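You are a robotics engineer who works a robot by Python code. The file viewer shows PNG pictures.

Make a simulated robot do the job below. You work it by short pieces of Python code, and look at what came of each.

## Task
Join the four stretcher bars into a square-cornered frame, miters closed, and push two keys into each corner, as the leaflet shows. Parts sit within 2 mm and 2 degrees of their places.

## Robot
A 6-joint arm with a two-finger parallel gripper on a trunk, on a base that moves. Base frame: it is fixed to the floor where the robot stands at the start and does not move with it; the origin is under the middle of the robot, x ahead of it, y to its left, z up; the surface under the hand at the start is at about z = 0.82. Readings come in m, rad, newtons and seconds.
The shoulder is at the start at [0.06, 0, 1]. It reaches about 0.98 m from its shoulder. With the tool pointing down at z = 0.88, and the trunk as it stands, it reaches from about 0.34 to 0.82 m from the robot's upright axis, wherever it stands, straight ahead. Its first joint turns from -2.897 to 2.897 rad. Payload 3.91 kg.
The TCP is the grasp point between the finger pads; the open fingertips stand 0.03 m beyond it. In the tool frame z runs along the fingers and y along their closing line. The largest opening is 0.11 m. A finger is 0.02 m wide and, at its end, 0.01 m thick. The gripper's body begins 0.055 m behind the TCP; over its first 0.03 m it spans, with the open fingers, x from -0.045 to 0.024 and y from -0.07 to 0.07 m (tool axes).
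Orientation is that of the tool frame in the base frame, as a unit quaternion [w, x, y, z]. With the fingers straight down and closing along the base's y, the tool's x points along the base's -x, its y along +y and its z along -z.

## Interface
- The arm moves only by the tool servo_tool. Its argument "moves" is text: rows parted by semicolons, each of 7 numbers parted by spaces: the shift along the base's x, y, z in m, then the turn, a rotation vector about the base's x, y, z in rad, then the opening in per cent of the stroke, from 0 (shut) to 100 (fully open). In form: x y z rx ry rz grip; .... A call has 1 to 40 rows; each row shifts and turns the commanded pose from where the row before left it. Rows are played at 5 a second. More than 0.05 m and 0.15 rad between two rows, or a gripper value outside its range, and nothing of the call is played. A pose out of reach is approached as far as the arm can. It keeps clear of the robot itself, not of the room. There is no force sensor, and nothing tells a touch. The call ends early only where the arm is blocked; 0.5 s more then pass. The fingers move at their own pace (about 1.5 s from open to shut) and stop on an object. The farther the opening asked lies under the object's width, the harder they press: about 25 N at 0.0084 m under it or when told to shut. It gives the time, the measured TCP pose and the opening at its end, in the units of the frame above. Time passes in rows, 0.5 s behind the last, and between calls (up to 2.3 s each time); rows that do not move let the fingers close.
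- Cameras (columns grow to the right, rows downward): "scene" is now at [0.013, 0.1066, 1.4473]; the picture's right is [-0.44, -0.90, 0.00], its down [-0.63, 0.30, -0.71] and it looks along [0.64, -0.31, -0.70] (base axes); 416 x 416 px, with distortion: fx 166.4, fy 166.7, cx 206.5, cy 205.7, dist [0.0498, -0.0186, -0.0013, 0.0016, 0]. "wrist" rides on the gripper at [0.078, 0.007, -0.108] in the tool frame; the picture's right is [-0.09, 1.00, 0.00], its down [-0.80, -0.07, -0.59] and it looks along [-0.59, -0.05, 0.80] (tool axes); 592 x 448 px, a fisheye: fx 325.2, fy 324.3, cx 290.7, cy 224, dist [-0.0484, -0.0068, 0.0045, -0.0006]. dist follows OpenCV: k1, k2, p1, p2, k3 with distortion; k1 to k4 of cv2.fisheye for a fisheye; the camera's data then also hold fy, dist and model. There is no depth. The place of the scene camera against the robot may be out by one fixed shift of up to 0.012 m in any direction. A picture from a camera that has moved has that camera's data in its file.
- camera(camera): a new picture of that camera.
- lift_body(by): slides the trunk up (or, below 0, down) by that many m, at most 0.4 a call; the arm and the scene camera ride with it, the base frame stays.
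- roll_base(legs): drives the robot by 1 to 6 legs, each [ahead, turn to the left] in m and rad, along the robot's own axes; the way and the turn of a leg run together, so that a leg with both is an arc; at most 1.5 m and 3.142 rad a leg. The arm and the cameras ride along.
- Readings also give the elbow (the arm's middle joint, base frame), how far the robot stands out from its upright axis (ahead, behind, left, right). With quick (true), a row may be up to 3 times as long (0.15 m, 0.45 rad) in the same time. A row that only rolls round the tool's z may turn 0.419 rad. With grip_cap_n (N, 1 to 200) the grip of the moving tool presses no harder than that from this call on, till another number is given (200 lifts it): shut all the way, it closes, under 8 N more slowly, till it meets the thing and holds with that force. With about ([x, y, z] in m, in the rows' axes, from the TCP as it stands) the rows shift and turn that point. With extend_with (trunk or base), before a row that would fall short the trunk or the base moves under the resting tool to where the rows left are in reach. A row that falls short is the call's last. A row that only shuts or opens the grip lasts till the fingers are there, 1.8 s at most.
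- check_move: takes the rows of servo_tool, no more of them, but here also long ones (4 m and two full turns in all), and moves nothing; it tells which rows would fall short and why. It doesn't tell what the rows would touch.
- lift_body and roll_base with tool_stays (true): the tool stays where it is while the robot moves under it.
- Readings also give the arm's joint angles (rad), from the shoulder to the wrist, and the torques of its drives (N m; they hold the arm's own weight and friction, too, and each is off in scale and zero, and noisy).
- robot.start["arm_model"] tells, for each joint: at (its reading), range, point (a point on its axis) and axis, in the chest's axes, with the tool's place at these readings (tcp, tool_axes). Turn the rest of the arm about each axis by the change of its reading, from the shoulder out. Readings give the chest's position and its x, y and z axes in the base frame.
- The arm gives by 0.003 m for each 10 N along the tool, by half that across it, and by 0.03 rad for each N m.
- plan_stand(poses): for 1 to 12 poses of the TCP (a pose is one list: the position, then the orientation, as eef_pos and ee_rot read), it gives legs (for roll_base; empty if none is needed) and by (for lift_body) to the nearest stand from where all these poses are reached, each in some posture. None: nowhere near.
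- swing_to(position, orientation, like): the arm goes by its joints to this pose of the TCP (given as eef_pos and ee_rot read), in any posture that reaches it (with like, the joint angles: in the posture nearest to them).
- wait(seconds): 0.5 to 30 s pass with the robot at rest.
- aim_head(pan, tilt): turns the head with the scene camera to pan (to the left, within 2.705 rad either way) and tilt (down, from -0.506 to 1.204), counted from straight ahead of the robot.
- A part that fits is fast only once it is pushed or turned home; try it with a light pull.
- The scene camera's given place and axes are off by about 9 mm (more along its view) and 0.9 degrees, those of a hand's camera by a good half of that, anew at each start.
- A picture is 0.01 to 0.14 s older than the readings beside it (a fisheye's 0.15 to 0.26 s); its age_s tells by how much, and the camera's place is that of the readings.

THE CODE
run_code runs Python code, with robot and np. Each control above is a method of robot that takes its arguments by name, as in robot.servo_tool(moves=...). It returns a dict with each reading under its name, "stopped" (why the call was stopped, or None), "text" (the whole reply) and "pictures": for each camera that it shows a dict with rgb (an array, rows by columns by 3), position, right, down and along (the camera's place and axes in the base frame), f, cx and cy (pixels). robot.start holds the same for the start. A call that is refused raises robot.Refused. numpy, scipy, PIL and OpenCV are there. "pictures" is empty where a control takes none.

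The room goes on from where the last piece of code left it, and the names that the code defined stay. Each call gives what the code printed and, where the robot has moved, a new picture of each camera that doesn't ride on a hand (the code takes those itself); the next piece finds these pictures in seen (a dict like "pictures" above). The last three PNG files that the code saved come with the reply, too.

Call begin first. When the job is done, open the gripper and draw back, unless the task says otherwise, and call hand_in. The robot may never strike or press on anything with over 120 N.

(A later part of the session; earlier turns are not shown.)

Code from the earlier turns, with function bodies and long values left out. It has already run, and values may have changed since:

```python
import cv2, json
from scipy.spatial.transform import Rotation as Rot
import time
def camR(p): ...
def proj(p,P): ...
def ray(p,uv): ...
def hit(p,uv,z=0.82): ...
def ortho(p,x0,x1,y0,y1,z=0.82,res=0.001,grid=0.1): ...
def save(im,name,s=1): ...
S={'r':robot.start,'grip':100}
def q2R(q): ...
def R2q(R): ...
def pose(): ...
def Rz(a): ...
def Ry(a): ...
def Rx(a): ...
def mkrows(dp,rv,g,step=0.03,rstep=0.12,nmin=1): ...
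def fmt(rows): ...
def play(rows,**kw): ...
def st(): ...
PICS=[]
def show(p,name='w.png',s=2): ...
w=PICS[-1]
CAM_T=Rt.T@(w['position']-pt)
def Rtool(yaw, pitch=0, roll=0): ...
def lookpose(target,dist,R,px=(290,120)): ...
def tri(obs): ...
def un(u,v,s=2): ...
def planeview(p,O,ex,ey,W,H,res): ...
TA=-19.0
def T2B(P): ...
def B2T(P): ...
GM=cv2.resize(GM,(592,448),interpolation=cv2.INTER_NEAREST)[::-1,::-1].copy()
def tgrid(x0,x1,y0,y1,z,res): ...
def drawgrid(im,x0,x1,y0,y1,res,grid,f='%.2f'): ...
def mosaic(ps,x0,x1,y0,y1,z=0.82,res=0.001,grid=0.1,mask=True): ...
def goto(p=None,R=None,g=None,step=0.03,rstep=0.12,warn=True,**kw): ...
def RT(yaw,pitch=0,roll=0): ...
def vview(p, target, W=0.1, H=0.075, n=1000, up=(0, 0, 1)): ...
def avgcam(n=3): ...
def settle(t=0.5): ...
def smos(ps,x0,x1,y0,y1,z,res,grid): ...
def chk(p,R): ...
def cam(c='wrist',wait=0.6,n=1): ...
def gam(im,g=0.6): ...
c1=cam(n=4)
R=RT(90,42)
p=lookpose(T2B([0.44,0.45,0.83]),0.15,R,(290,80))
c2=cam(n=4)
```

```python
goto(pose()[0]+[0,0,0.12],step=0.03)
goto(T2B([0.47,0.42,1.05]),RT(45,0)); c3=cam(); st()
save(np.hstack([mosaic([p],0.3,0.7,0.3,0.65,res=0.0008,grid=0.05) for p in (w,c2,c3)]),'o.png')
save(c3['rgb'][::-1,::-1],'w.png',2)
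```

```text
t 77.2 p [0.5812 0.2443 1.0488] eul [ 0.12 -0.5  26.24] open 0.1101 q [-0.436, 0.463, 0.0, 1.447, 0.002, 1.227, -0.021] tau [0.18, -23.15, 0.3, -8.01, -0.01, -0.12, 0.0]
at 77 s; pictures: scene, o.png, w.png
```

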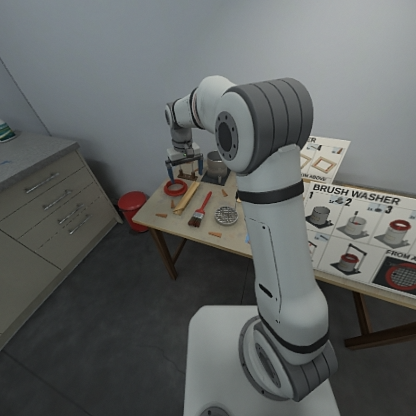

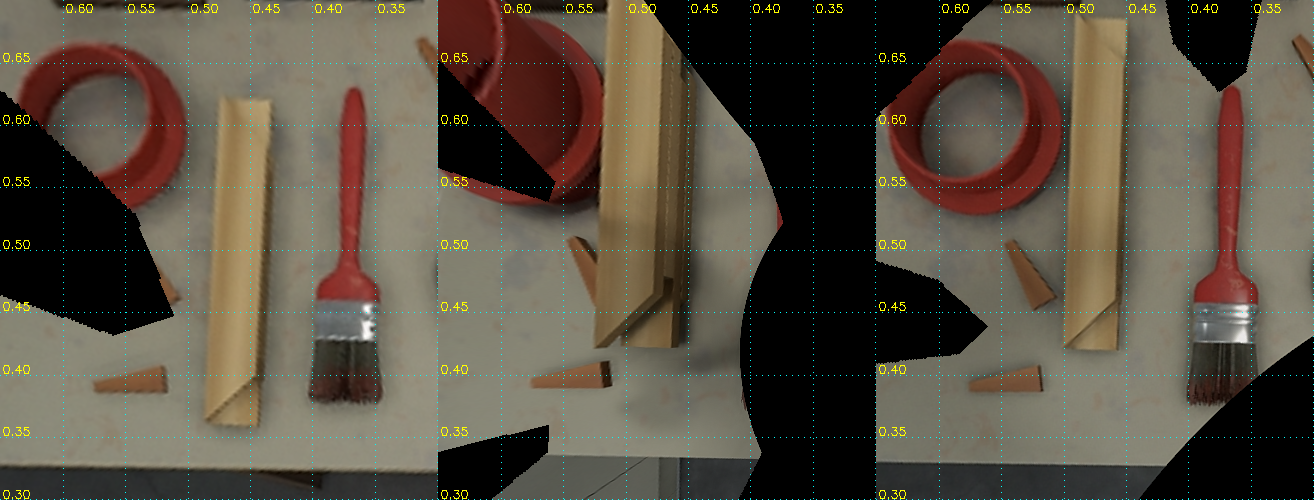

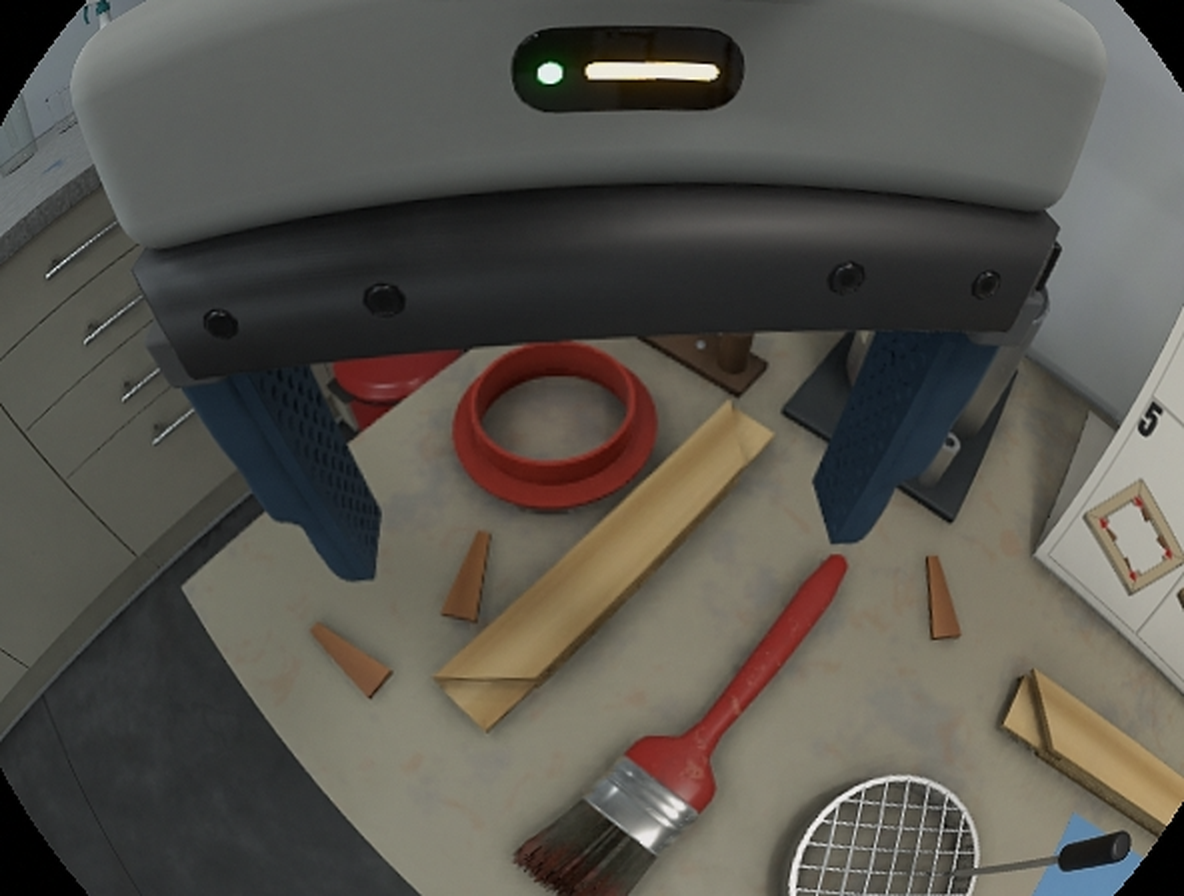

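```python
CAL=[c1,c2,c3]
views=[((0.43,0.47,0.95),45,0,0),((0.40,0.50,0.93),90,0,0),((0.42,0.50,0.95),130,0,0),((0.42,0.48,1.0),150,10,0),((0.42,0.45,1.02),90,-15,0),((0.42,0.45,1.0),45,0,20),((0.42,0.45,1.0),45,0,-20),
((0.43,0.50,0.93),0,0,0),((0.45,0.48,0.97),0,-20,0),((0.42,0.42,1.02),-45,0,0),((0.42,0.33,1.03),-90,0,0),((0.42,0.3,1.05),-45,10,0),((0.45,0.3,1.05),0,0,0),((0.5,0.3,1.1),0,10,0)]
for p,y,pi,ro in views:
    try:
        goto(T2B(p),RT(y,pi,ro)); x=cam(n=2); CAL.append(x)
    except RuntimeError as e: print('skip',p,y)
for p in CAL:
    pt,Rt=p['tcp']; print(Rt.T@(p['position']-pt),Rot.from_matrix(Rt.T@camR(p)).as_rotvec(),p['q'])
save(np.vstack([np.hstack([cv2.resize(p['rgb'][::-1,::-1],(296,224)) for p in CAL[i:i+4]]) for i in (1,5,9,13) if len(CAL[i:i+4])==4]),'o.png')
```

```text
[ 0.0782  0.0082 -0.1085] [-0.4815 -0.5271  1.5969] [-0.424, 0.424, 0.0, 2.185, 1.901, 0.38, -2.354]
[ 0.0799  0.0064 -0.1077] [-0.4835 -0.5254  1.596 ] [-0.337, 0.553, 0.0, 1.95, 1.354, 0.565, -2.075]
[ 0.0785  0.0066 -0.1086] [-0.4797 -0.5234  1.5964] [-0.436, 0.463, 0.0, 1.447, 0.002, 1.227, -0.021]
[ 0.0784  0.0063 -0.1086] [-0.4814 -0.5244  1.5986] [-0.548, 0.578, 0.0, 1.539, -0.003, 1.031, 0.094]
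[ 0.0774  0.0074 -0.1076] [-0.4821 -0.5268  1.5968] [-0.616, 0.607, 0.0, 1.541, 0.002, 0.995, -0.618]
[ 0.0773  0.0069 -0.1082] [-0.4833 -0.5247  1.5961] [-0.59, 0.618, 0.0, 1.468, 0.002, 1.063, -1.344]
[ 0.0779  0.0069 -0.1087] [-0.4788 -0.528   1.5979] [-0.511, 0.545, 0.0, 1.457, 0.187, 1.176, -1.859]
[ 0.0766  0.007  -0.1077] [-0.482  -0.5264  1.5995] [-0.597, 0.567, 0.0, 1.374, -0.159, 1.419, -0.595]
[ 0.0775  0.0065 -0.1056] [-0.4806 -0.5226  1.5974] [-0.414, 0.48, 0.0, 1.59, 0.389, 1.117, -0.223]
[ 0.0768  0.0056 -0.1072] [-0.4839 -0.5267  1.5945] [-0.661, 0.506, 0.0, 1.548, -0.37, 1.18, 0.363]
[ 0.0783  0.0066 -0.1066] [-0.4841 -0.5261  1.5956] [-0.576, 0.651, 0.0, 1.466, 0.002, 1.023, 0.906]
[ 0.0787  0.0063 -0.1074] [-0.4852 -0.5271  1.5971] [-0.449, 0.742, 0.0, 1.222, 0.246, 1.438, 0.714]
[ 0.0777  0.0071 -0.1071] [-0.4802 -0.528   1.5986] [-0.504, 0.401, 0.0, 1.627, -0.005, 1.115, 1.623]
[ 0.0785  0.007  -0.108 ] [-0.4835 -0.5256  1.5961] [-0.374, 0.246, 0.0, 1.819, 0.002, 1.075, 2.276]
[ 0.078   0.0089 -0.1082] [-0.4791 -0.5254  1.5966] [-0.405, 0.178, 0.0, 1.866, -0.195, 1.096, 1.611]
[ 0.077   0.008  -0.1066] [-0.4792 -0.5259  1.5967] [-0.29, 0.243, 0.0, 1.773, -0.005, 1.124, 0.625]
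[ 0.078   0.0066 -0.1088] [-0.4807 -0.5261  1.5977] [-0.272, 0.243, 0.0, 1.639, -0.106, 1.121, 0.644]
at 109 s; pictures: scene, o.png
```

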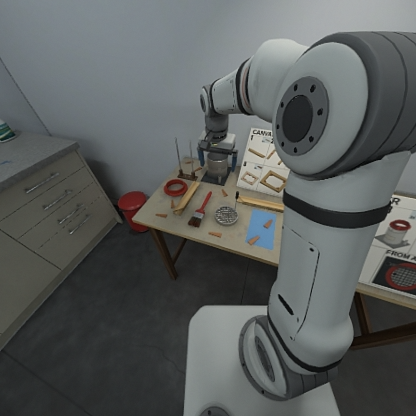

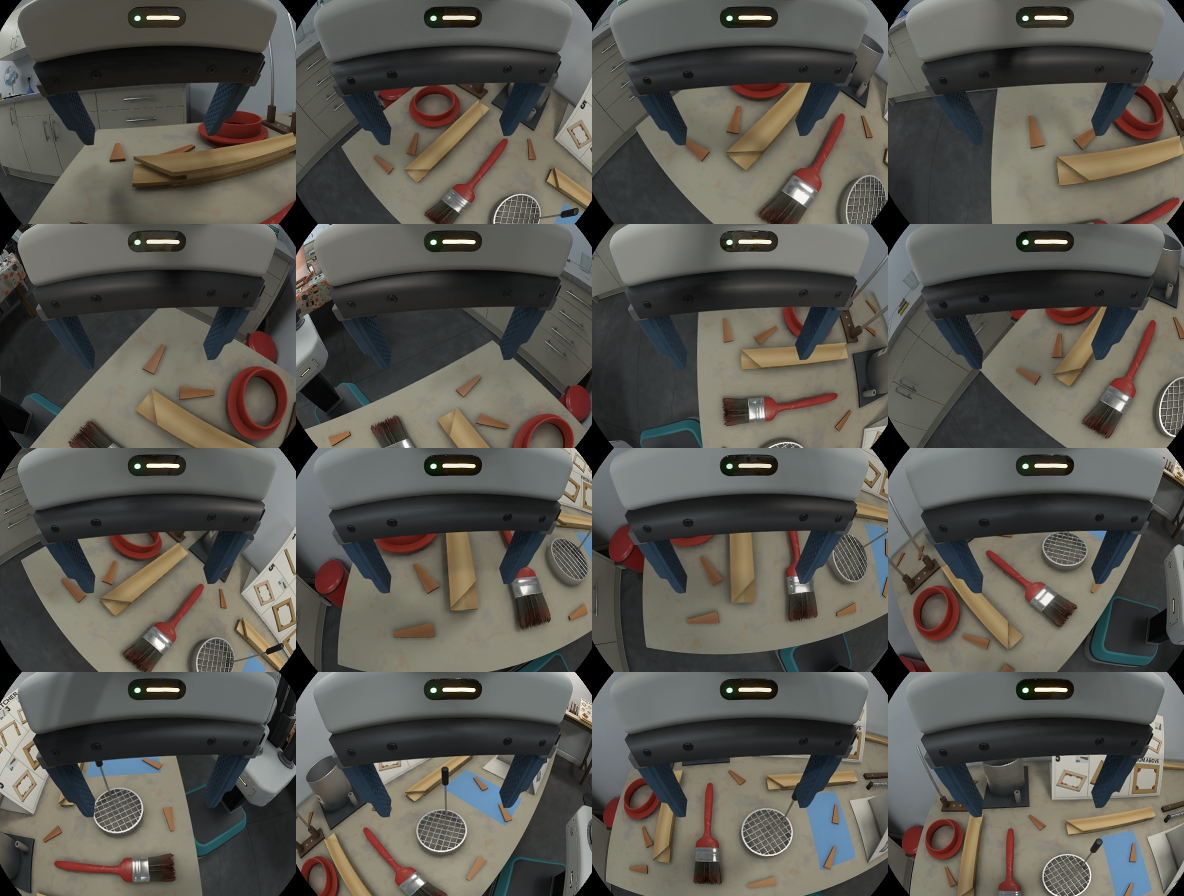

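```python
AM=robot.start['arm_model']
def fk(q,chest=(0.0005,-0.0011,1.0002),CR=np.eye(3)):
    p=np.array(AM['tcp'],float); R=np.array(AM['tool_axes'],float).T
    for i in range(6,-1,-1):
        ax=np.array(AM['axis'][i],float)
        if np.linalg.norm(ax)<0.5: continue
        Rr=Rot.from_rotvec(ax/np.linalg.norm(ax)*(q[i]-AM['at'][i])).as_matrix(); c=np.array(AM['point'][i])
        p=Rr@(p-c)+c; R=Rr@R
    return CR@p+np.array(chest),CR@R
CT=np.mean([p['tcp'][1].T@(p['position']-p['tcp'][0]) for p in CAL],0)
CR_=Rot.from_matrix([p['tcp'][1].T@camR(p) for p in CAL]).mean().as_matrix(); print(CT,CR_)
for p in CAL:
    pf,Rf=fk(p['q']); pt,Rt=p['tcp']; Rc=camR(p)@CR_.T; pc=p['position']-Rc@CT
    print('tcp-fk',((pt-pf)*1e3).round(1),(Rot.from_matrix(Rt@Rf.T).as_rotvec()*1e3).round(1),' cam-fk',((p['position']-pf-Rf@CT)*1e3).round(1),(Rot.from_matrix(Rc@Rf.T).as_rotvec()*1e3).round(1))
```

```text
[ 0.0779  0.007  -0.1077] [[-0.0879 -0.8012 -0.592 ]
 [ 0.9961 -0.0708 -0.0522]
 [-0.0001 -0.5943  0.8043]]
tcp-fk [ 1.   1.4 -0. ] [ 0.5 -0.   0.4]  cam-fk [-0.3  1.4  0.3] [ 0.8 -0.7 -0.4]
tcp-fk [0.7 1.3 0. ] [-0.5  1.  -1.3]  cam-fk [ 0.6 -0.3 -1.2] [0.4 0.7 0.3]
tcp-fk [-0.2  2.2 -0.1] [ 2.  -3.6  1.6]  cam-fk [-1.   1.3  0.5] [ 0.9 -1.2  2.7]
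tcp-fk [-0.2  2.2 -1. ] [-1.2 -1.7  2.4]  cam-fk [-0.4  1.3 -0.2] [-0.7 -0.1  1.3]
tcp-fk [-1.1  1.8 -1.3] [-0.1  0.6 -0.3]  cam-fk [-1.3  2.4 -1.3] [ 0.6 -0.  -0.4]
tcp-fk [-0.   1.1 -0.8] [ 0.5 -3.3  0.4]  cam-fk [-0.5  1.7 -0.3] [ 0.4 -1.9  1.7]
tcp-fk [-0.7  1.8 -0.2] [-1.5  2.5  0.6]  cam-fk [-0.2  1.8  0.7] [-0.4  0.3 -1.6]
tcp-fk [ 0.2  0.8 -0.2] [ 0.4 -1.   2. ]  cam-fk [ 0.5  1.9 -0.6] [ 0.8 -1.1 -0.6]
tcp-fk [-0.2 -0.2 -0.2] [ 0.1  1.2 -1.6]  cam-fk [ 0.   0.3 -2.3] [ 0.3  3.9 -0.2]
tcp-fk [-2.4  2.  -1. ] [-1.1  1.5 -2.1]  cam-fk [-0.5  1.5 -0.9] [-0.6  0.5  0.7]
tcp-fk [-0.6  2.6 -0.5] [-0.   1.9 -0.6]  cam-fk [-0.8  2.4 -1.5] [ 0.2 -0.   0.8]
tcp-fk [ 0.3  1.1 -0.1] [-0.5  0.6 -0.7]  cam-fk [-0.6  0.8 -0.2] [-0.3 -2.7 -1.4]
tcp-fk [-0.4  1.2 -0.7] [-0.9 -0.4  2.3]  cam-fk [-0.4  1.1 -1.4] [-1.8  0.9  0. ]
tcp-fk [ 0.5  0.8 -1.4] [ 0.5  0.3 -0.5]  cam-fk [ 0.8  1.3 -1.1] [-0.8 -0.3  0.5]
tcp-fk [-1.3  0.9  0.3] [-1.1 -0.2 -0.3]  cam-fk [0.4 2.  0.7] [-0.   2.  -0.3]
tcp-fk [-0.9  0.1  0.7] [ 1.2 -0.9 -0.8]  cam-fk [ 0.3  0.6 -0.4] [ 0.2  1.1 -0.8]
tcp-fk [-0.1  1.5 -0.1] [ 1.  -0.7 -0. ]  cam-fk [-0.5  1.2  0.9] [ 0.8 -0.  -0.9]
at 109 s; pictures: none, as the robot has not moved
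```

```python
ims=[mosaic([CAL[i]],0.37,0.52,0.49,0.59,z=0.824,res=0.0002,grid=0.01) for i in (4,10,5)]
save(np.hstack(ims),'o.png')
```

```text
at 109 s; pictures: o.png
```

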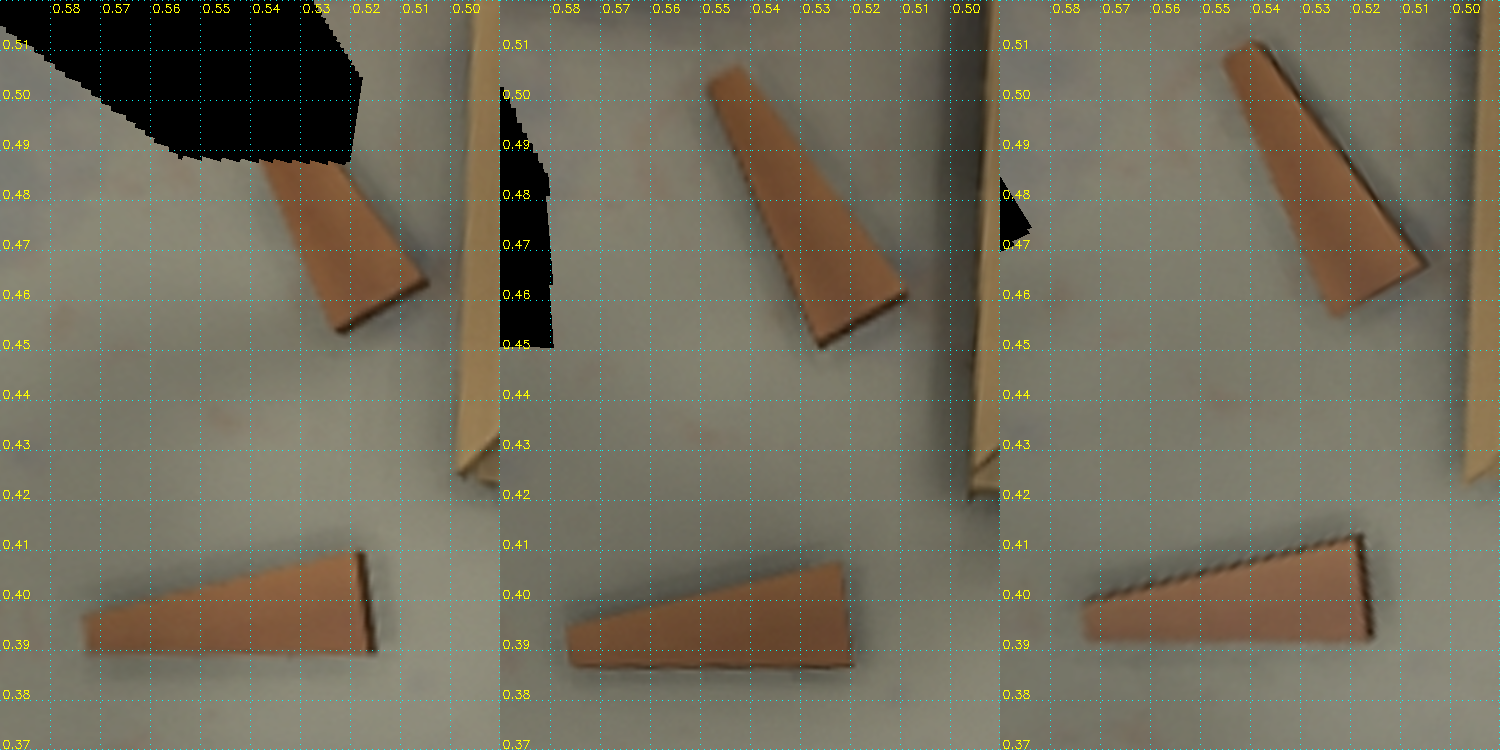

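```python
src=r'''
from scipy.optimize import least_squares
from scipy.ndimage import map_coordinates
DIM=dict(W=0.038,Ls=0.254,Ll=0.305,z1=0.0045,z2=0.009,z3=0.0135,H=0.018,sin=0.013,sout=0.005,kl=0.056,kb=0.020,kt=0.008,kh=0.004)
def prisms(kind,D):
    if kind=='key':
        l,b,t=D['kl'],D['kb']/2,D['kt']/2   # origin at the butt's middle, x to the tip
        return [(np.array([(0,-b),(l,-t),(l,t),(0,b)]),0,D['kh'])]
    L=(D['Ls'] if kind=='short' else D['Ll'])/2; W=D['W']
    m=np.array([(-L,0),(L,0),(L-W,W),(-L+W,W)])
    l2=np.array([(-L+W+D['sout'],0),(L,0),(L,W),(-L+W+D['sin'],W)])
    l3=np.array([(-L,0),(L-W-D['sout'],0),(L-W-D['sin'],W),(-L,W)])
    return [(m,0,D['z1']),(l2,D['z1'],D['z2']),(l3,D['z2'],D['z3']),(m,D['z3'],D['H'])]
def edges(kind,D):
    E=[]
    for P,z0,z1 in prisms(kind,D):
        n=len(P)
        for i in range(n):
            a,b=P[i],P[(i+1)%n]
            E+=[[(*a,z1),(*b,z1)],[(*a,z0),(*b,z0)],[(*a,z0),(*a,z1)]]
    return np.array(E)
def planes(kind,D,R,t):
    out=[]
    for P,z0,z1 in prisms(kind,D):
        e=np.roll(P,-1,0)-P; n=np.c_[e[:,1],-e[:,0],np.zeros(len(P))]; n/=np.linalg.norm(n,axis=1)[:,None]
        d=(n[:,:2]*P).sum(1); n=np.vstack([n,[0,0,1],[0,0,-1]]); d=np.r_[d,z1,-z0]
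        nw=n@R.T; out.append((nw,d+nw@t))
    return out
def cast(PL,o,Dr):
    tb=np.full(len(Dr),9.); nb=np.zeros((len(Dr),3)); db=np.zeros(len(Dr))
    for n,d in PL:
        den=Dr@n.T; den=np.where(np.abs(den)<1e-12,1e-12,den); tt=(d-n@o)/den
        te=np.where(den<0,tt,-1e9); tx=np.where(den>0,tt,1e9).min(1); k=te.argmax(1); te=te.max(1)
        h=(te<tx)&(te>0)&(te<tb); tb[h]=te[h]; nb[h]=n[k[h]]; db[h]=d[k[h]]
    return tb,np.c_[nb,db*300]
def withpose(p,R,t):
    q=dict(p); q['position']=np.array(t); q['right'],q['down'],q['along']=R.T; return q
def gmask(p):
    return p.get('mask',GM)
def samples(p,objs,D,which=None,spacing=3,band=2.0):
    PL=sum([planes(k,D,R,t) for k,R,t in objs],[]); o=p['position']; out=[]; M=gmask(p)
    Me=cv2.erode(M,np.ones((7,7),np.uint8))
    for oi,(k,R,t) in enumerate(objs):
        if which is not None and oi not in which: continue
        E=edges(k,D)@R.T+t; ei=[];ts=[]
        ue=proj(p,E)
        for i,(a,b) in enumerate(E):
            dist=np.linalg.norm((a+b)/2-o); n=int(np.linalg.norm(b-a)/dist*325/spacing)
            if n<1: continue
            ei+=[i]*n; ts+=list((np.arange(n)+.5)/n)
        if not ei: continue
        ei=np.array(ei);ts=np.array(ts); A=E[ei,0];B=E[ei,1]; X=A+(B-A)*ts[:,None]; dirn=(B-A)/np.linalg.norm(B-A,axis=1)[:,None]
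        uv=proj(p,X); tg=proj(p,X+dirn*1e-4)-uv; sc=np.linalg.norm(tg,axis=1)+1e-9; tg/=sc[:,None]; nr=np.c_[-tg[:,1],tg[:,0]]
        endpx=np.minimum(ts,1-ts)*np.linalg.norm(B-A,axis=1)*sc/1e-4
        ok=(uv[:,0]>6)&(uv[:,0]<585)&(uv[:,1]>6)&(uv[:,1]<441)&(endpx>1.8)
        ok[ok]=Me[uv[ok,1].round().astype(int),uv[ok,0].round().astype(int)]>0
        if not ok.any(): continue
        ei,ts,X,uv,nr=ei[ok],ts[ok],X[ok],uv[ok],nr[ok]
        dd=np.linalg.norm(X-o,axis=1); tb,_=cast(PL,o,(X-o)/dd[:,None]); ok=tb>dd-3e-4
        F=[cast(PL,o,ray(p,uv+nr*s))[1] for s in(-band,-0.15,0.15,band)]
        df=lambda a,b: np.abs(a-b).max(1)>0.06
        ok&=df(F[1],F[2])&~df(F[0],F[1])&~df(F[2],F[3])
        if ok.any(): out.append((np.full(ok.sum(),oi),ei[ok],ts[ok],uv[ok],nr[ok]))
    if not out: return None
    return [np.concatenate([o_[i] for o_ in out]) for i in range(5)]
def measure(p,uv,nr,rad,thr=4.0):
    if 'fl' not in p: p['fl']=p['rgb'].astype(np.float32)
    s=np.arange(-rad-1.5,rad+1.51,0.25); tg=np.c_[nr[:,1],-nr[:,0]]
    prof=0
    for a in(-1.5,-0.75,0,0.75,1.5):
        q=(uv+tg*a)[:,None]+nr[:,None]*s[None,:,None]
        prof=prof+np.stack([map_coordinates(p['fl'][...,c],[q[...,1],q[...,0]],order=1,mode='nearest') for c in range(3)],-1)/5
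    g=(prof[:,6:]-prof[:,:-6])/1.5; sg=s[3:-3]
    lum=g.mean(-1); G=np.sqrt(lum**2+2*((g-lum[...,None])**2).sum(-1))
    pk=np.zeros_like(G,bool); pk[:,1:-1]=(G[:,1:-1]>=G[:,:-2])&(G[:,1:-1]>=G[:,2:])
    score=np.where(pk,G*np.exp(-0.5*(sg/(rad*0.7))**2),0); k=np.clip(score.argmax(1),2,G.shape[1]-3); r=np.arange(len(k))
    a,b,c=G[r,k-2],G[r,k],G[r,k+2]; off=np.clip((a-c)/(2*(a-2*b+c)-1e-9),-1,1)*0.5
    return uv+nr*(sg[k]+off)[:,None],(score.max(1)>0)&(b>thr),b
def fit(model,x0,rads=(6,4,2.5,2,1.5),prior=None,which=None,verbose=False,band=2.0,fs=0.3):
    # model(x) -> (list of pictures with pose, list of (kind,R,t) or one such list per picture, dims)
    x=np.array(x0,float)
    def per(objs,i): return objs[i] if isinstance(objs[0],list) else objs
    for rad in rads:
        ps,objs,D=model(x); M=[]
        for i,p in enumerate(ps):
            sm=samples(p,per(objs,i),D,which,band=band)
            if sm is None: M.append(None); continue
            oi,ei,ts,uv,nr=sm; m,ok,g=measure(p,uv,nr,rad); M.append((oi[ok],ei[ok],ts[ok],m[ok],nr[ok],np.clip(g[ok]/15,0.3,1)))
        def resl(x):
            ps,objs,D=model(x); out=[]; EC={k:edges(k,D) for k in set(o[0] for i in range(len(ps)) for o in per(objs,i))}
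            for i,(p,m) in enumerate(zip(ps,M)):
                if m is None: out.append(np.zeros(0)); continue
                oi,ei,ts,uv,nr,wt=m; X=np.zeros((len(oi),3))
                for j,(k,R,t) in enumerate(per(objs,i)):
                    s=oi==j
                    if s.any(): E=EC[k][ei[s]]; X[s]=(E[:,0]+(E[:,1]-E[:,0])*ts[s,None])@R.T+t
                out.append(((proj(p,X)-uv)*nr).sum(1)*wt)
            return out
        c=max(fs,rad/5)
        def res(x):
            r=np.concatenate(resl(x)); r=np.sign(r)*c*np.sqrt(np.log1p((r/c)**2))
            return r if prior is None else np.r_[r,prior(x)]
        sol=least_squares(res,x,diff_step=None,x_scale=1.0,max_nfev=15); x=sol.x
        rl=resl(x); r=np.concatenate(rl)
        if verbose: print('rad',rad,'n',len(r),'med',np.median(np.abs(r)).round(3),'in',(np.abs(r)<0.5).mean().round(2))
    J=sol.jac; sd=np.sqrt(np.diag(np.linalg.pinv(J.T@J)))*0.5
    return x,dict(n=len(r),med=float(np.median(np.abs(r))),inl=float((np.abs(r)<0.5).mean()),M=M,rl=rl,sd=sd)
def overlay(p,objs,D=None,box=None,s=4,rot=True,g=0.8,col=(0,255,0)):
    D=D or DIM
    q=dict(p); q['mask']=np.ones_like(GM)
    sm=samples(q,objs,D,spacing=2,band=0.15); uv=sm[3] if sm is not None else np.zeros((0,2))
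    if box is None: box=(max(0,int(uv[:,0].min())-15),min(592,int(uv[:,0].max())+15),max(0,int(uv[:,1].min())-15),min(448,int(uv[:,1].max())+15))
    x0,x1,y0,y1=box; s=min(s,1400/(x1-x0)); im=gam(p['rgb'][y0:y1,x0:x1],g); im=cv2.resize(im,None,fx=s,fy=s,interpolation=cv2.INTER_CUBIC)
    for u,v in uv: cv2.circle(im,(int(((u-x0+.5)*s-.5)*16),int(((v-y0+.5)*s-.5)*16)),12,col,-1,cv2.LINE_AA,4)
    return im[::-1,::-1] if rot else im
def flat(kind,X,Y,yaw,z): return (kind,Rz(yaw+TA),T2B([X,Y,z]))
'''
open('fitlib.py','w').write(src); exec(src)
objs=[flat('key',0.400,0.520,96,0.82),flat('key',0.459,0.517,27.5,0.82),flat('short',0.553,0.494,178.7,0.82)]
save(overlay(CAL[4],objs),'o.png'); save(overlay(CAL[1],objs),'o2.png')
```

```text
at 109 s; pictures: o.png, o2.png
```

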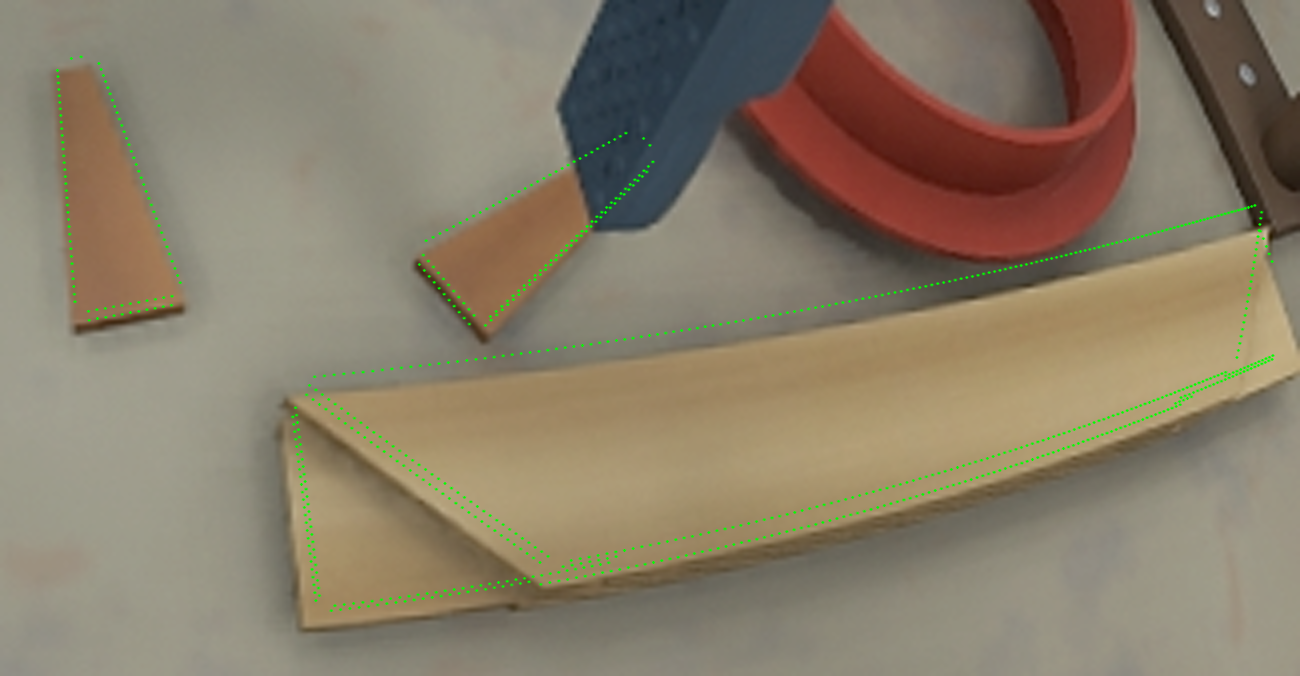

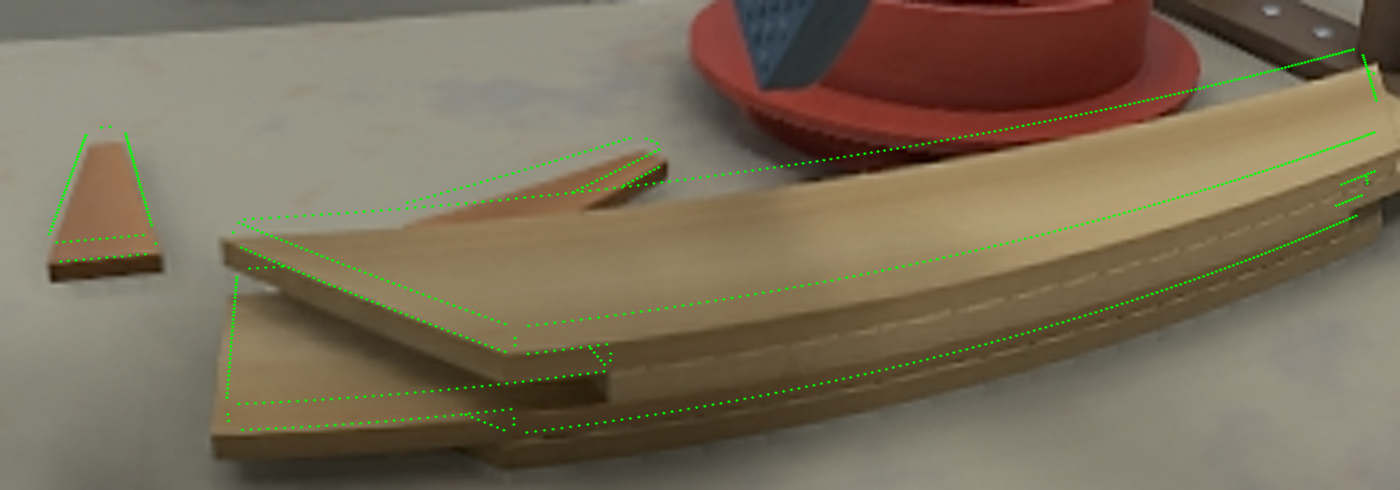

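```python
def toolpose(p):
    pt,Rt=p['tcp']; Rc=camR(p)@CR_.T if 'R0' not in p else p['R0']@CR_.T
    Rm=Rot.from_matrix([Rt,Rc]).mean().as_matrix(); pc=p.get('p0',p['position'])-Rm@CT
    return (pt+pc)/2,Rm
def hepose(p,he,d=None):
    if 'tp' not in p: p['tp']=toolpose(p)
    pt,Rt=p['tp']
    if d is not None: pt=pt+d[:3]*1e-3; Rt=Rot.from_rotvec(d[3:]*1e-3).as_matrix()@Rt
    if 'fl' not in p: p['fl']=p['rgb'].astype(np.float32)
    return withpose(p,Rt@Rot.from_rotvec(he[3:]*1e-3).as_matrix()@CR_,pt+Rt@(CT+he[:3]*1e-3))
def keyblobs(p):
    f=p['rgb'].astype(float); R_,G_,B_=f[...,0],f[...,1],f[...,2]
    m=((R_/(G_+1)>1.28)&(R_/(G_+1)<1.9)&(G_/(B_+1)>1.2)&(R_>50)).astype(np.uint8)
    n,lab,stt,cen=cv2.connectedComponentsWithStats(m); out=[]
    Mi=cv2.erode(gmask(p),np.ones((3,3),np.uint8))
    for i in range(1,n):
        if stt[i,4]<60: continue
        v,u=np.nonzero(lab==i)
        if (Mi[v,u]==0).any() or u.min()<2 or u.max()>589 or v.min()<2: continue
        out.append(np.c_[u,v])
    return out
def blobpose(p,b,z):
    X=B2T(hit(p,b,z)); d=ray(p,b); wt=np.abs(1/d[:,2])**3
    c=(X*wt[:,None]).sum(0)/wt.sum(); Y=X[:,:2]-c[:2]; ev,V=np.linalg.eigh((Y*wt[:,None]).T@Y/wt.sum()); a=V[:,1]
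    if ((Y@a)**3*wt).sum()<0: a=-a
    return c,np.degrees(np.arctan2(a[1],a[0])),np.sqrt(ev[::-1])
K0=np.array([(0.397,0.545),(0.48,0.528),(0.372,0.262),(0.64,0.30),(0.39,0.10),(0.50,0.055)])
OB=[]
for i,p in enumerate(CAL):
    if i<2: continue
    for b in keyblobs(p):
        c,a,sd=blobpose(p,b,0.823); k=np.linalg.norm(K0-c[:2],axis=1).argmin()
        if np.linalg.norm(K0[k]-c[:2])<0.015 and 0.012<sd[0]<0.019: OB.append((i,k,proj(p,T2B(c)),a))
print(len(OB),[sum(o[1]==k for o in OB) for k in range(6)])
def res(x):
    return np.r_[np.concatenate([proj(hepose(CAL[i],x[:6]),T2B([*(K0[k]+x[7+2*k:9+2*k]*1e-3),0.823+x[6]*1e-3]))-uv for i,k,uv,a in OB]),x[:6]*0.02]
sol=least_squares(res,np.zeros(19),loss='soft_l1'); print(sol.x.round(1),np.median(np.abs(sol.fun)))
KA=[np.median([o[3]%360 for o in OB if o[1]==k]) for k in range(6)]; print(KA)
xc=sol.x
```

```text
38 [np.int64(9), np.int64(12), np.int64(6), np.int64(7), np.int64(1), np.int64(3)]
[-1.6 -1.   1.9 -1.8 -5.3 -5.9 -2.8  0.3 -1.3  0.7  1.5  3.   1.4  6.5 -1.3  5.1  4.8  3.1 -0.6] 0.22421590602516517
[np.float64(96.70566464729356), np.float64(29.995676538477493), np.float64(92.91018392891304), np.float64(36.74018461156643), np.float64(323.6328251891701), np.float64(336.1823095109849)]
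at 109 s; pictures: none, as the robot has not moved
```

```python
DK=['W','Ls','z1','z2','z3','H','sin','sout','kl','kb','kt','kh']
O0=[]
for k in range(6):
    c=K0[k]+xc[7+2*k:9+2*k]*1e-3; a=KA[k]; c=c-0.024*np.array([np.cos(np.radians(a)),np.sin(np.radians(a))]); O0.append(['key',c[0],c[1],a])
O0.append(['short',0.551,0.4935,178.7])
def mk(CALs,O0,DK,D0,perim=True):
    no=len(O0); nd=len(DK)
    def model(x):
        D=dict(D0); 
        for i,k in enumerate(DK): D[k]=D0[k]+x[7+3*no+i]*1e-3
        z=0.82+x[6]*1e-3
        objs=[flat(o[0],o[1]+x[7+3*i]*1e-3,o[2]+x[8+3*i]*1e-3,o[3]+x[9+3*i],z) for i,o in enumerate(O0)]
        b=7+3*no+nd
        return [hepose(p,x[:6],x[b+6*i:b+6*i+6] if perim else None) for i,p in enumerate(CALs)],objs,D
    def prior(x):
        b=7+3*no+nd
        return np.r_[x[:6]*0.05,x[7:7+3*no]*0.01,x[7+3*no:b]*0.1,(x[b:].reshape(-1,6)*np.array([2,2,2,.7,.7,.7])).ravel()*1.0]
    return model,prior,7+3*no+nd+(6*len(CALs) if perim else 0)
t0=time.time()
m1,pr1,n1=mk(CAL,O0,[],DIM,False); x=np.zeros(n1); x[:7]=xc[:7]
x,inf=fit(m1,x,rads=(5,4,3),prior=pr1,verbose=True); print(x.round(1),time.time()-t0)
m2,pr2,n2=mk(CAL,O0,DK,DIM,True); x2=np.zeros(n2); x2[:n1]=x
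x2,inf=fit(m2,x2,rads=(3,2,1.5),prior=pr2,verbose=True); print(x2[:n1].round(1),time.time()-t0)
ps,objs,D=m2(x2); print({k:round(v*1e3,2) for k,v in D.items()}); print(x2[n1+len(DK):].reshape(-1,6).round(1)); print(inf['sd'][:7])
save(overlay(ps[4],objs,D),'o.png'); save(overlay(ps[1],objs,D),'o2.png')
```

```text
rad 5 n 3962 med 0.455 in 0.53
rad 4 n 4007 med 0.393 in 0.6
rad 3 n 4041 med 0.364 in 0.64
[-2.1 -0.2  1.1 -0.1 -2.9 -1.9  0.7  0.6 -0.6  0.6 -0.5 -0.7 -0.6 -0.4  1.7  0.1 -0.6  1.1  0.6 -1.1  1.4  0.2 -2.   0.9  0.6  0.4 -2.4 -0.7] 15.858475685119629
rad 3 n 4037 med 0.083 in 0.95
rad 2 n 4090 med 0.077 in 0.98
rad 1.5 n 4085 med 0.075 in 0.99
[-2.2 -0.1  1.1  0.3 -3.3 -3.3 -0.8  0.2  0.3  0.1  0.1 -0.3  0.1 -0.2  0.9  0.2 -0.9 -0.5  0.6  0.6  0.7 -0.4 -0.6  0.5  0.1 -0.5 -2.2 -0.6] 68.09714102745056
{'W': np.float64(37.88), 'Ls': np.float64(253.32), 'Ll': 305.0, 'z1': np.float64(5.51), 'z2': np.float64(9.78), 'z3': np.float64(15.06), 'H': np.float64(19.89), 'sin': np.float64(13.64), 'sout': np.float64(7.76), 'kl': np.float64(56.11), 'kb': np.float64(21.05), 'kt': np.float64(7.68), 'kh': np.float64(4.07)}
[[-0.5  0.  -0.6 -0.3  0.4  0.8]
 [-0.2  0.2  0.1 -0.1  0.1  0.2]
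 [ 0.1 -0.2 -0.1 -0.4 -0.1 -0.4]
 [-0.4 -0.1 -0.1 -0.1  0.3  0. ]
 [ 0.6 -0.3  0.2 -0.1 -0.2 -0.7]
 [ 0.   0.4  0.2  0.2 -0.   0.2]
 [ 0.1 -0.2 -0.3  0.  -0.4  0.5]
 [-0.3 -0.1  0.2 -0.4  0.3 -0.5]
 [ 0.1  0.5  0.3  0.7 -0.3  0.4]
 [ 0.6  0.1  0.1  0.3 -0.8  0.5]
 [-0.1 -0.6  0.1 -0.6  0.3  0.1]
 [ 0.2 -0.  -0.  -0.1 -0.1 -0.2]
 [ 0.   0.4  0.   0.6 -0.  -0.1]
 [-0.4 -0.1  0.3 -0.4  0.6 -0.4]
 [ 0.1 -0.1 -0.4  0.2 -0.  -0.2]
 [ 0.1  0.4 -0.1  0.7  0.1  0.2]
 [ 0.1 -0.1  0.2 -0.6 -0.3 -0. ]]
[0.2042 0.1655 0.3212 0.4617 0.6187 0.7771 0.283 ]
at 109 s; pictures: o.png, o2.png
```

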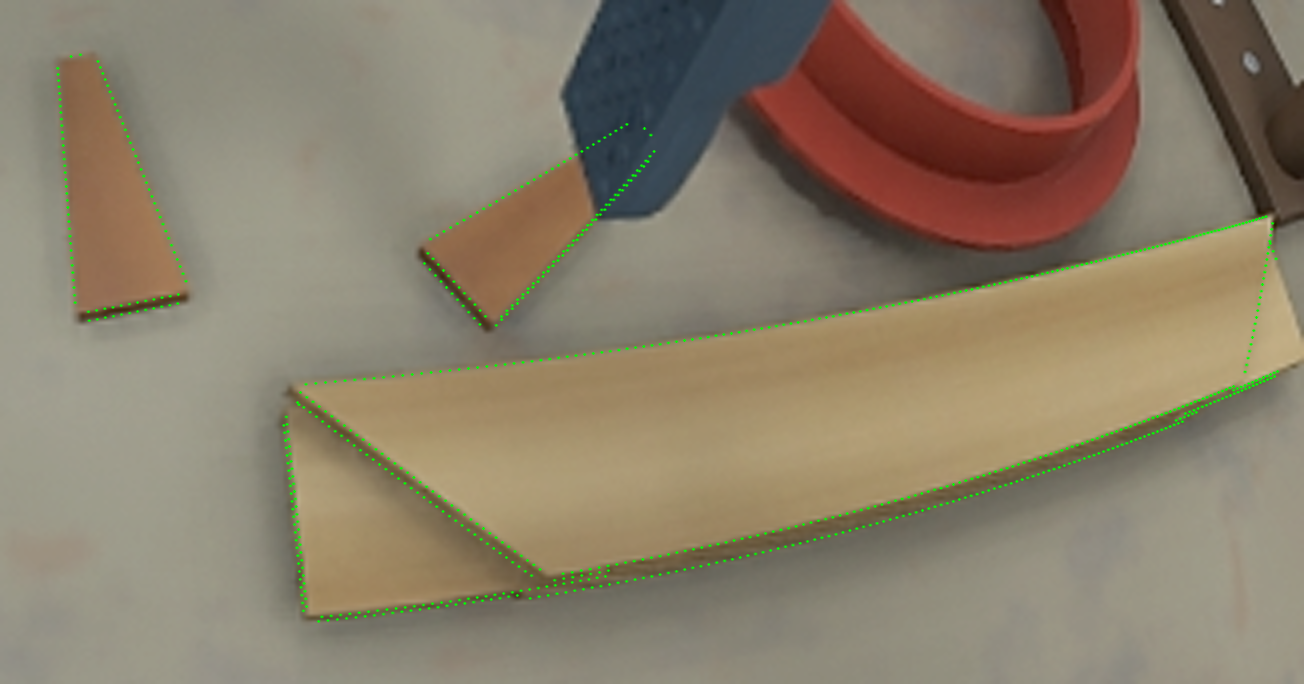

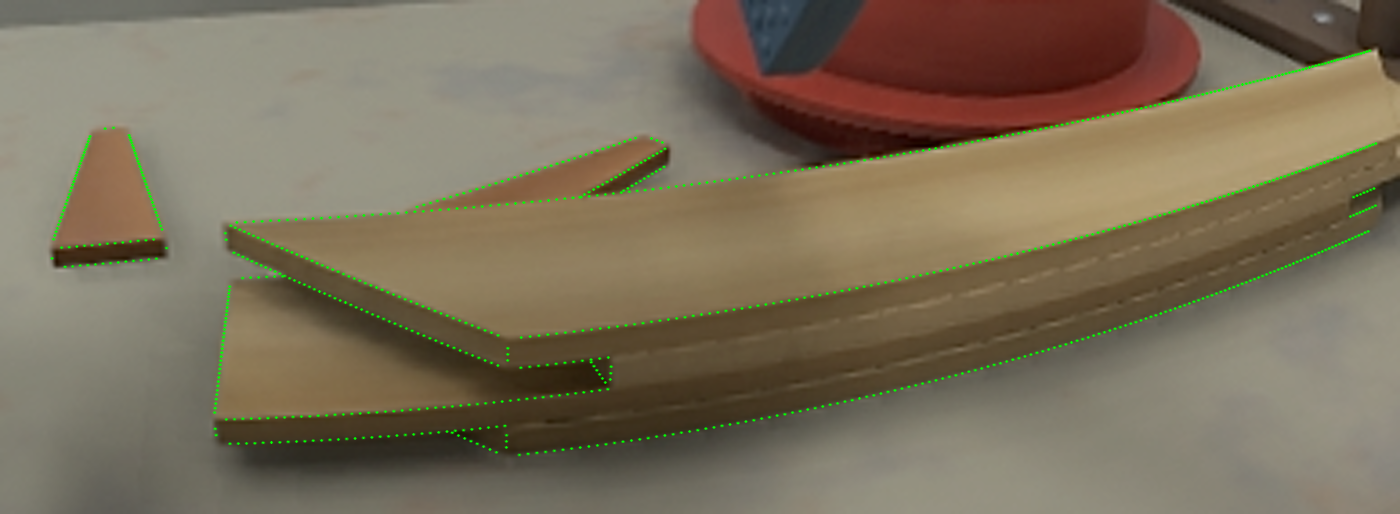

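```python
HE=x2[:6].copy(); ZT=0.82+x2[6]*1e-3; DIM.update({k:float(v) for k,v in D.items()}); DIM['Ll']=0.3042
KEYS_B=[(o[1].copy(),o[2].copy()) for o in objs[:6]]; BARC_B=(objs[6][1].copy(),objs[6][2].copy())
TA=-19.85
def rawcam(n=1,wait=0.6):
    if wait: settle(wait)
    ps=[robot.camera(camera='wrist')['pictures']['wrist'] for i in range(n)]; p=ps[-1]
    if n>1: p['rgb']=np.mean([q['rgb'].astype(np.float32) for q in ps],0).round().astype(np.uint8)
    p['tcp']=pose(); p['q']=S['r']['joint angles']; p['open']=S['r']['opening']; p['tau']=S['r']['joint torques']; return p
def wc(n=2,wait=0.6):
    p=hepose(rawcam(n,wait),HE); PICS.append(p); p['id']=len(PICS)-1; return p
def showw(p,name='w.png',s=1.6): save(p['rgb'][::-1,::-1],name,s)
def base():
    x,y,h=S['r']['robot x, y, heading']; P=B2T([x,y,0]); return P[0],P[1],np.degrees(h)-TA
def wrap(a): return (a+180)%360-180
def roll(legs):
    r=robot.roll_base(legs=legs); S['r']=r
    if r['stopped']: print('BASE STOPPED',r['stopped'],r['text'][:300]); raise RuntimeError('base')
def turn_to(h):
    a=wrap(h-base()[2])
    if abs(a)>0.7: roll([[0,float(np.radians(a))]])
def drive_to(X,Y,back=False):
    x,y,h=base(); d=np.hypot(X-x,Y-y); a=np.degrees(np.arctan2(Y-y,X-x))
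    turn_to(a+180 if back else a); roll([[float(-d if back else d),0]]); print('base',np.round(base(),3),S['r']['stands out'])
def stow(side=0,z=1.25,r=0.36,yaw=0,step=0.04):
    x,y,h=base(); p=B2T(pose()[0])
    if p[2]<z-0.01: goto(T2B([p[0],p[1],z]),step=step)
    sh=np.array([x,y])+0.06*np.array([np.cos(np.radians(h)),np.sin(np.radians(h))])
    a=np.radians(h+side); goto(T2B([*(sh+(r-0.06)*np.array([np.cos(a),np.sin(a)])),z]),RT(h+side+yaw),step=step)
stow(); st(); print(base(),S['r']['stands out'])
roll([[-0.15,0]]); print(base())
drive_to(-0.1,-1.08)
turn_to(0); stow(50); print(base(),S['r']['stands out'])
S['r']=robot.aim_head(pan=-0.3,tilt=0.9)
```

```text
t 112.1 p [ 0.3587 -0.0024  1.2471] eul [ 0.23 -0.11 -0.11] open 0.1101 q [0.007, -0.269, 0.0, 1.787, 0.003, 1.62, -0.005] tau [-0.75, -6.01, 0.13, -8.64, -0.1, 0.03, 0.08]
(np.float64(-0.0007524678449043564), np.float64(-0.0002716470916188752), np.float64(19.907295779513085)) [0.404, 0.26, 0.263, 0.263]
(np.float64(-0.13913083035565718), np.float64(-0.0507589602390095), np.float64(19.792704220486918))
base [ -0.09   -1.088 -87.465] [0.404, 0.26, 0.263, 0.263]
(np.float64(-0.08919769099732923), np.float64(-1.0822924844609914), np.float64(-0.146227050065729)) [0.311, 0.26, 0.284, 0.263]
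at 134 s; pictures: scene
```

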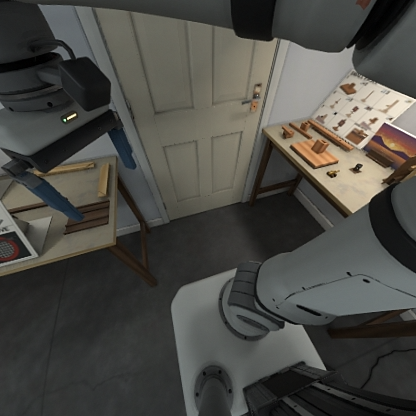

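```python
s6=seen['scene']
save(np.vstack([smos([s6],0.1,1.2,-2.0,-0.3,z,0.002,0.1) for z in (0,0.82)]),'o.png')
```

```text
at 134 s; pictures: o.png
```

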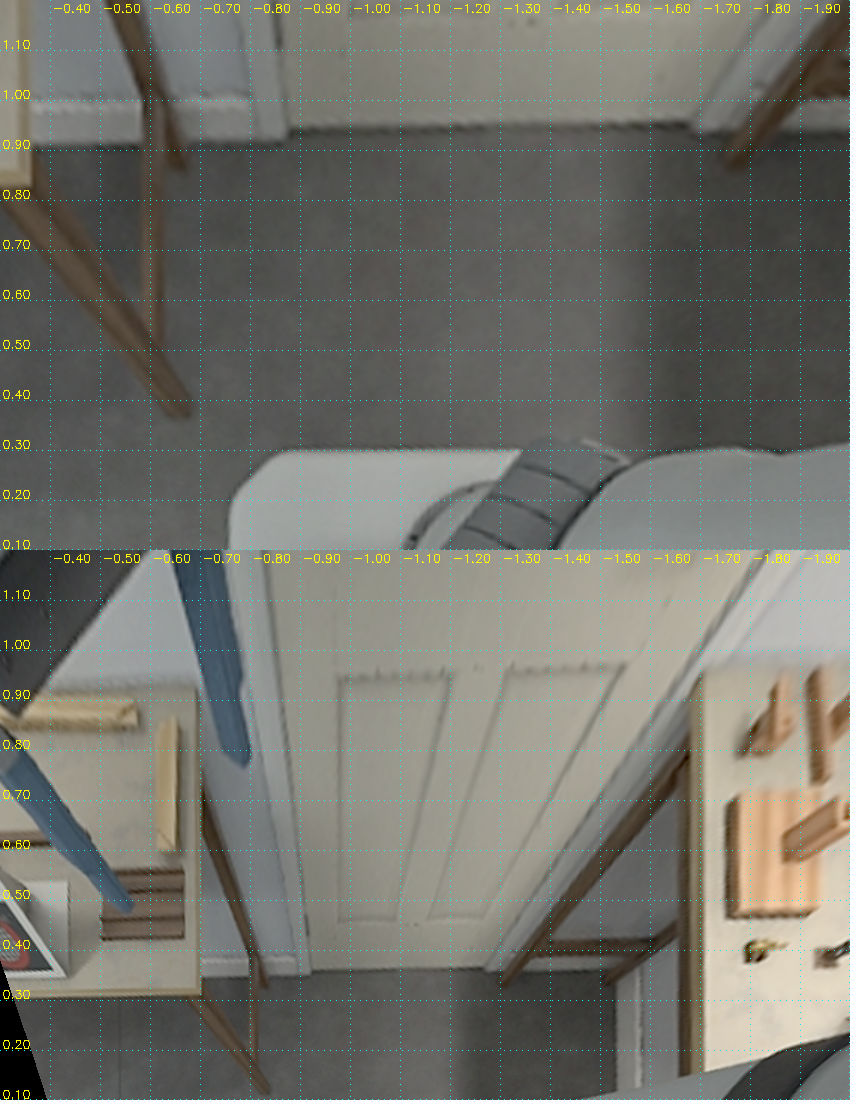

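```python
roll([[0.61,0]]); print(base())
turn_to(78); stow(0); roll([[0.05,0]]); print(base(),S['r']['stands out'])
S['r']=robot.aim_head(pan=0.0,tilt=0.9)
goto(T2B([0.74,-0.52,1.1]),RT(90)); v1=wc(); showw(v1)
goto(T2B([0.78,-0.5,1.05]),RT(20)); v2=wc(); showw(v2,'w2.png')
save(mosaic([v1,v2],0.5,1.0,-0.75,-0.1,z=ZT,res=0.0006,grid=0.05),'o.png')
```

```text
(np.float64(0.5172036250886528), np.float64(-1.0813261257341176), np.float64(-0.5472975066573049))
(np.float64(0.5154943924367623), np.float64(-1.0300605571354788), np.float64(78.11980776480472)) [0.403, 0.26, 0.263, 0.263]
at 152 s; pictures: scene, w.png, w2.png, o.png
```

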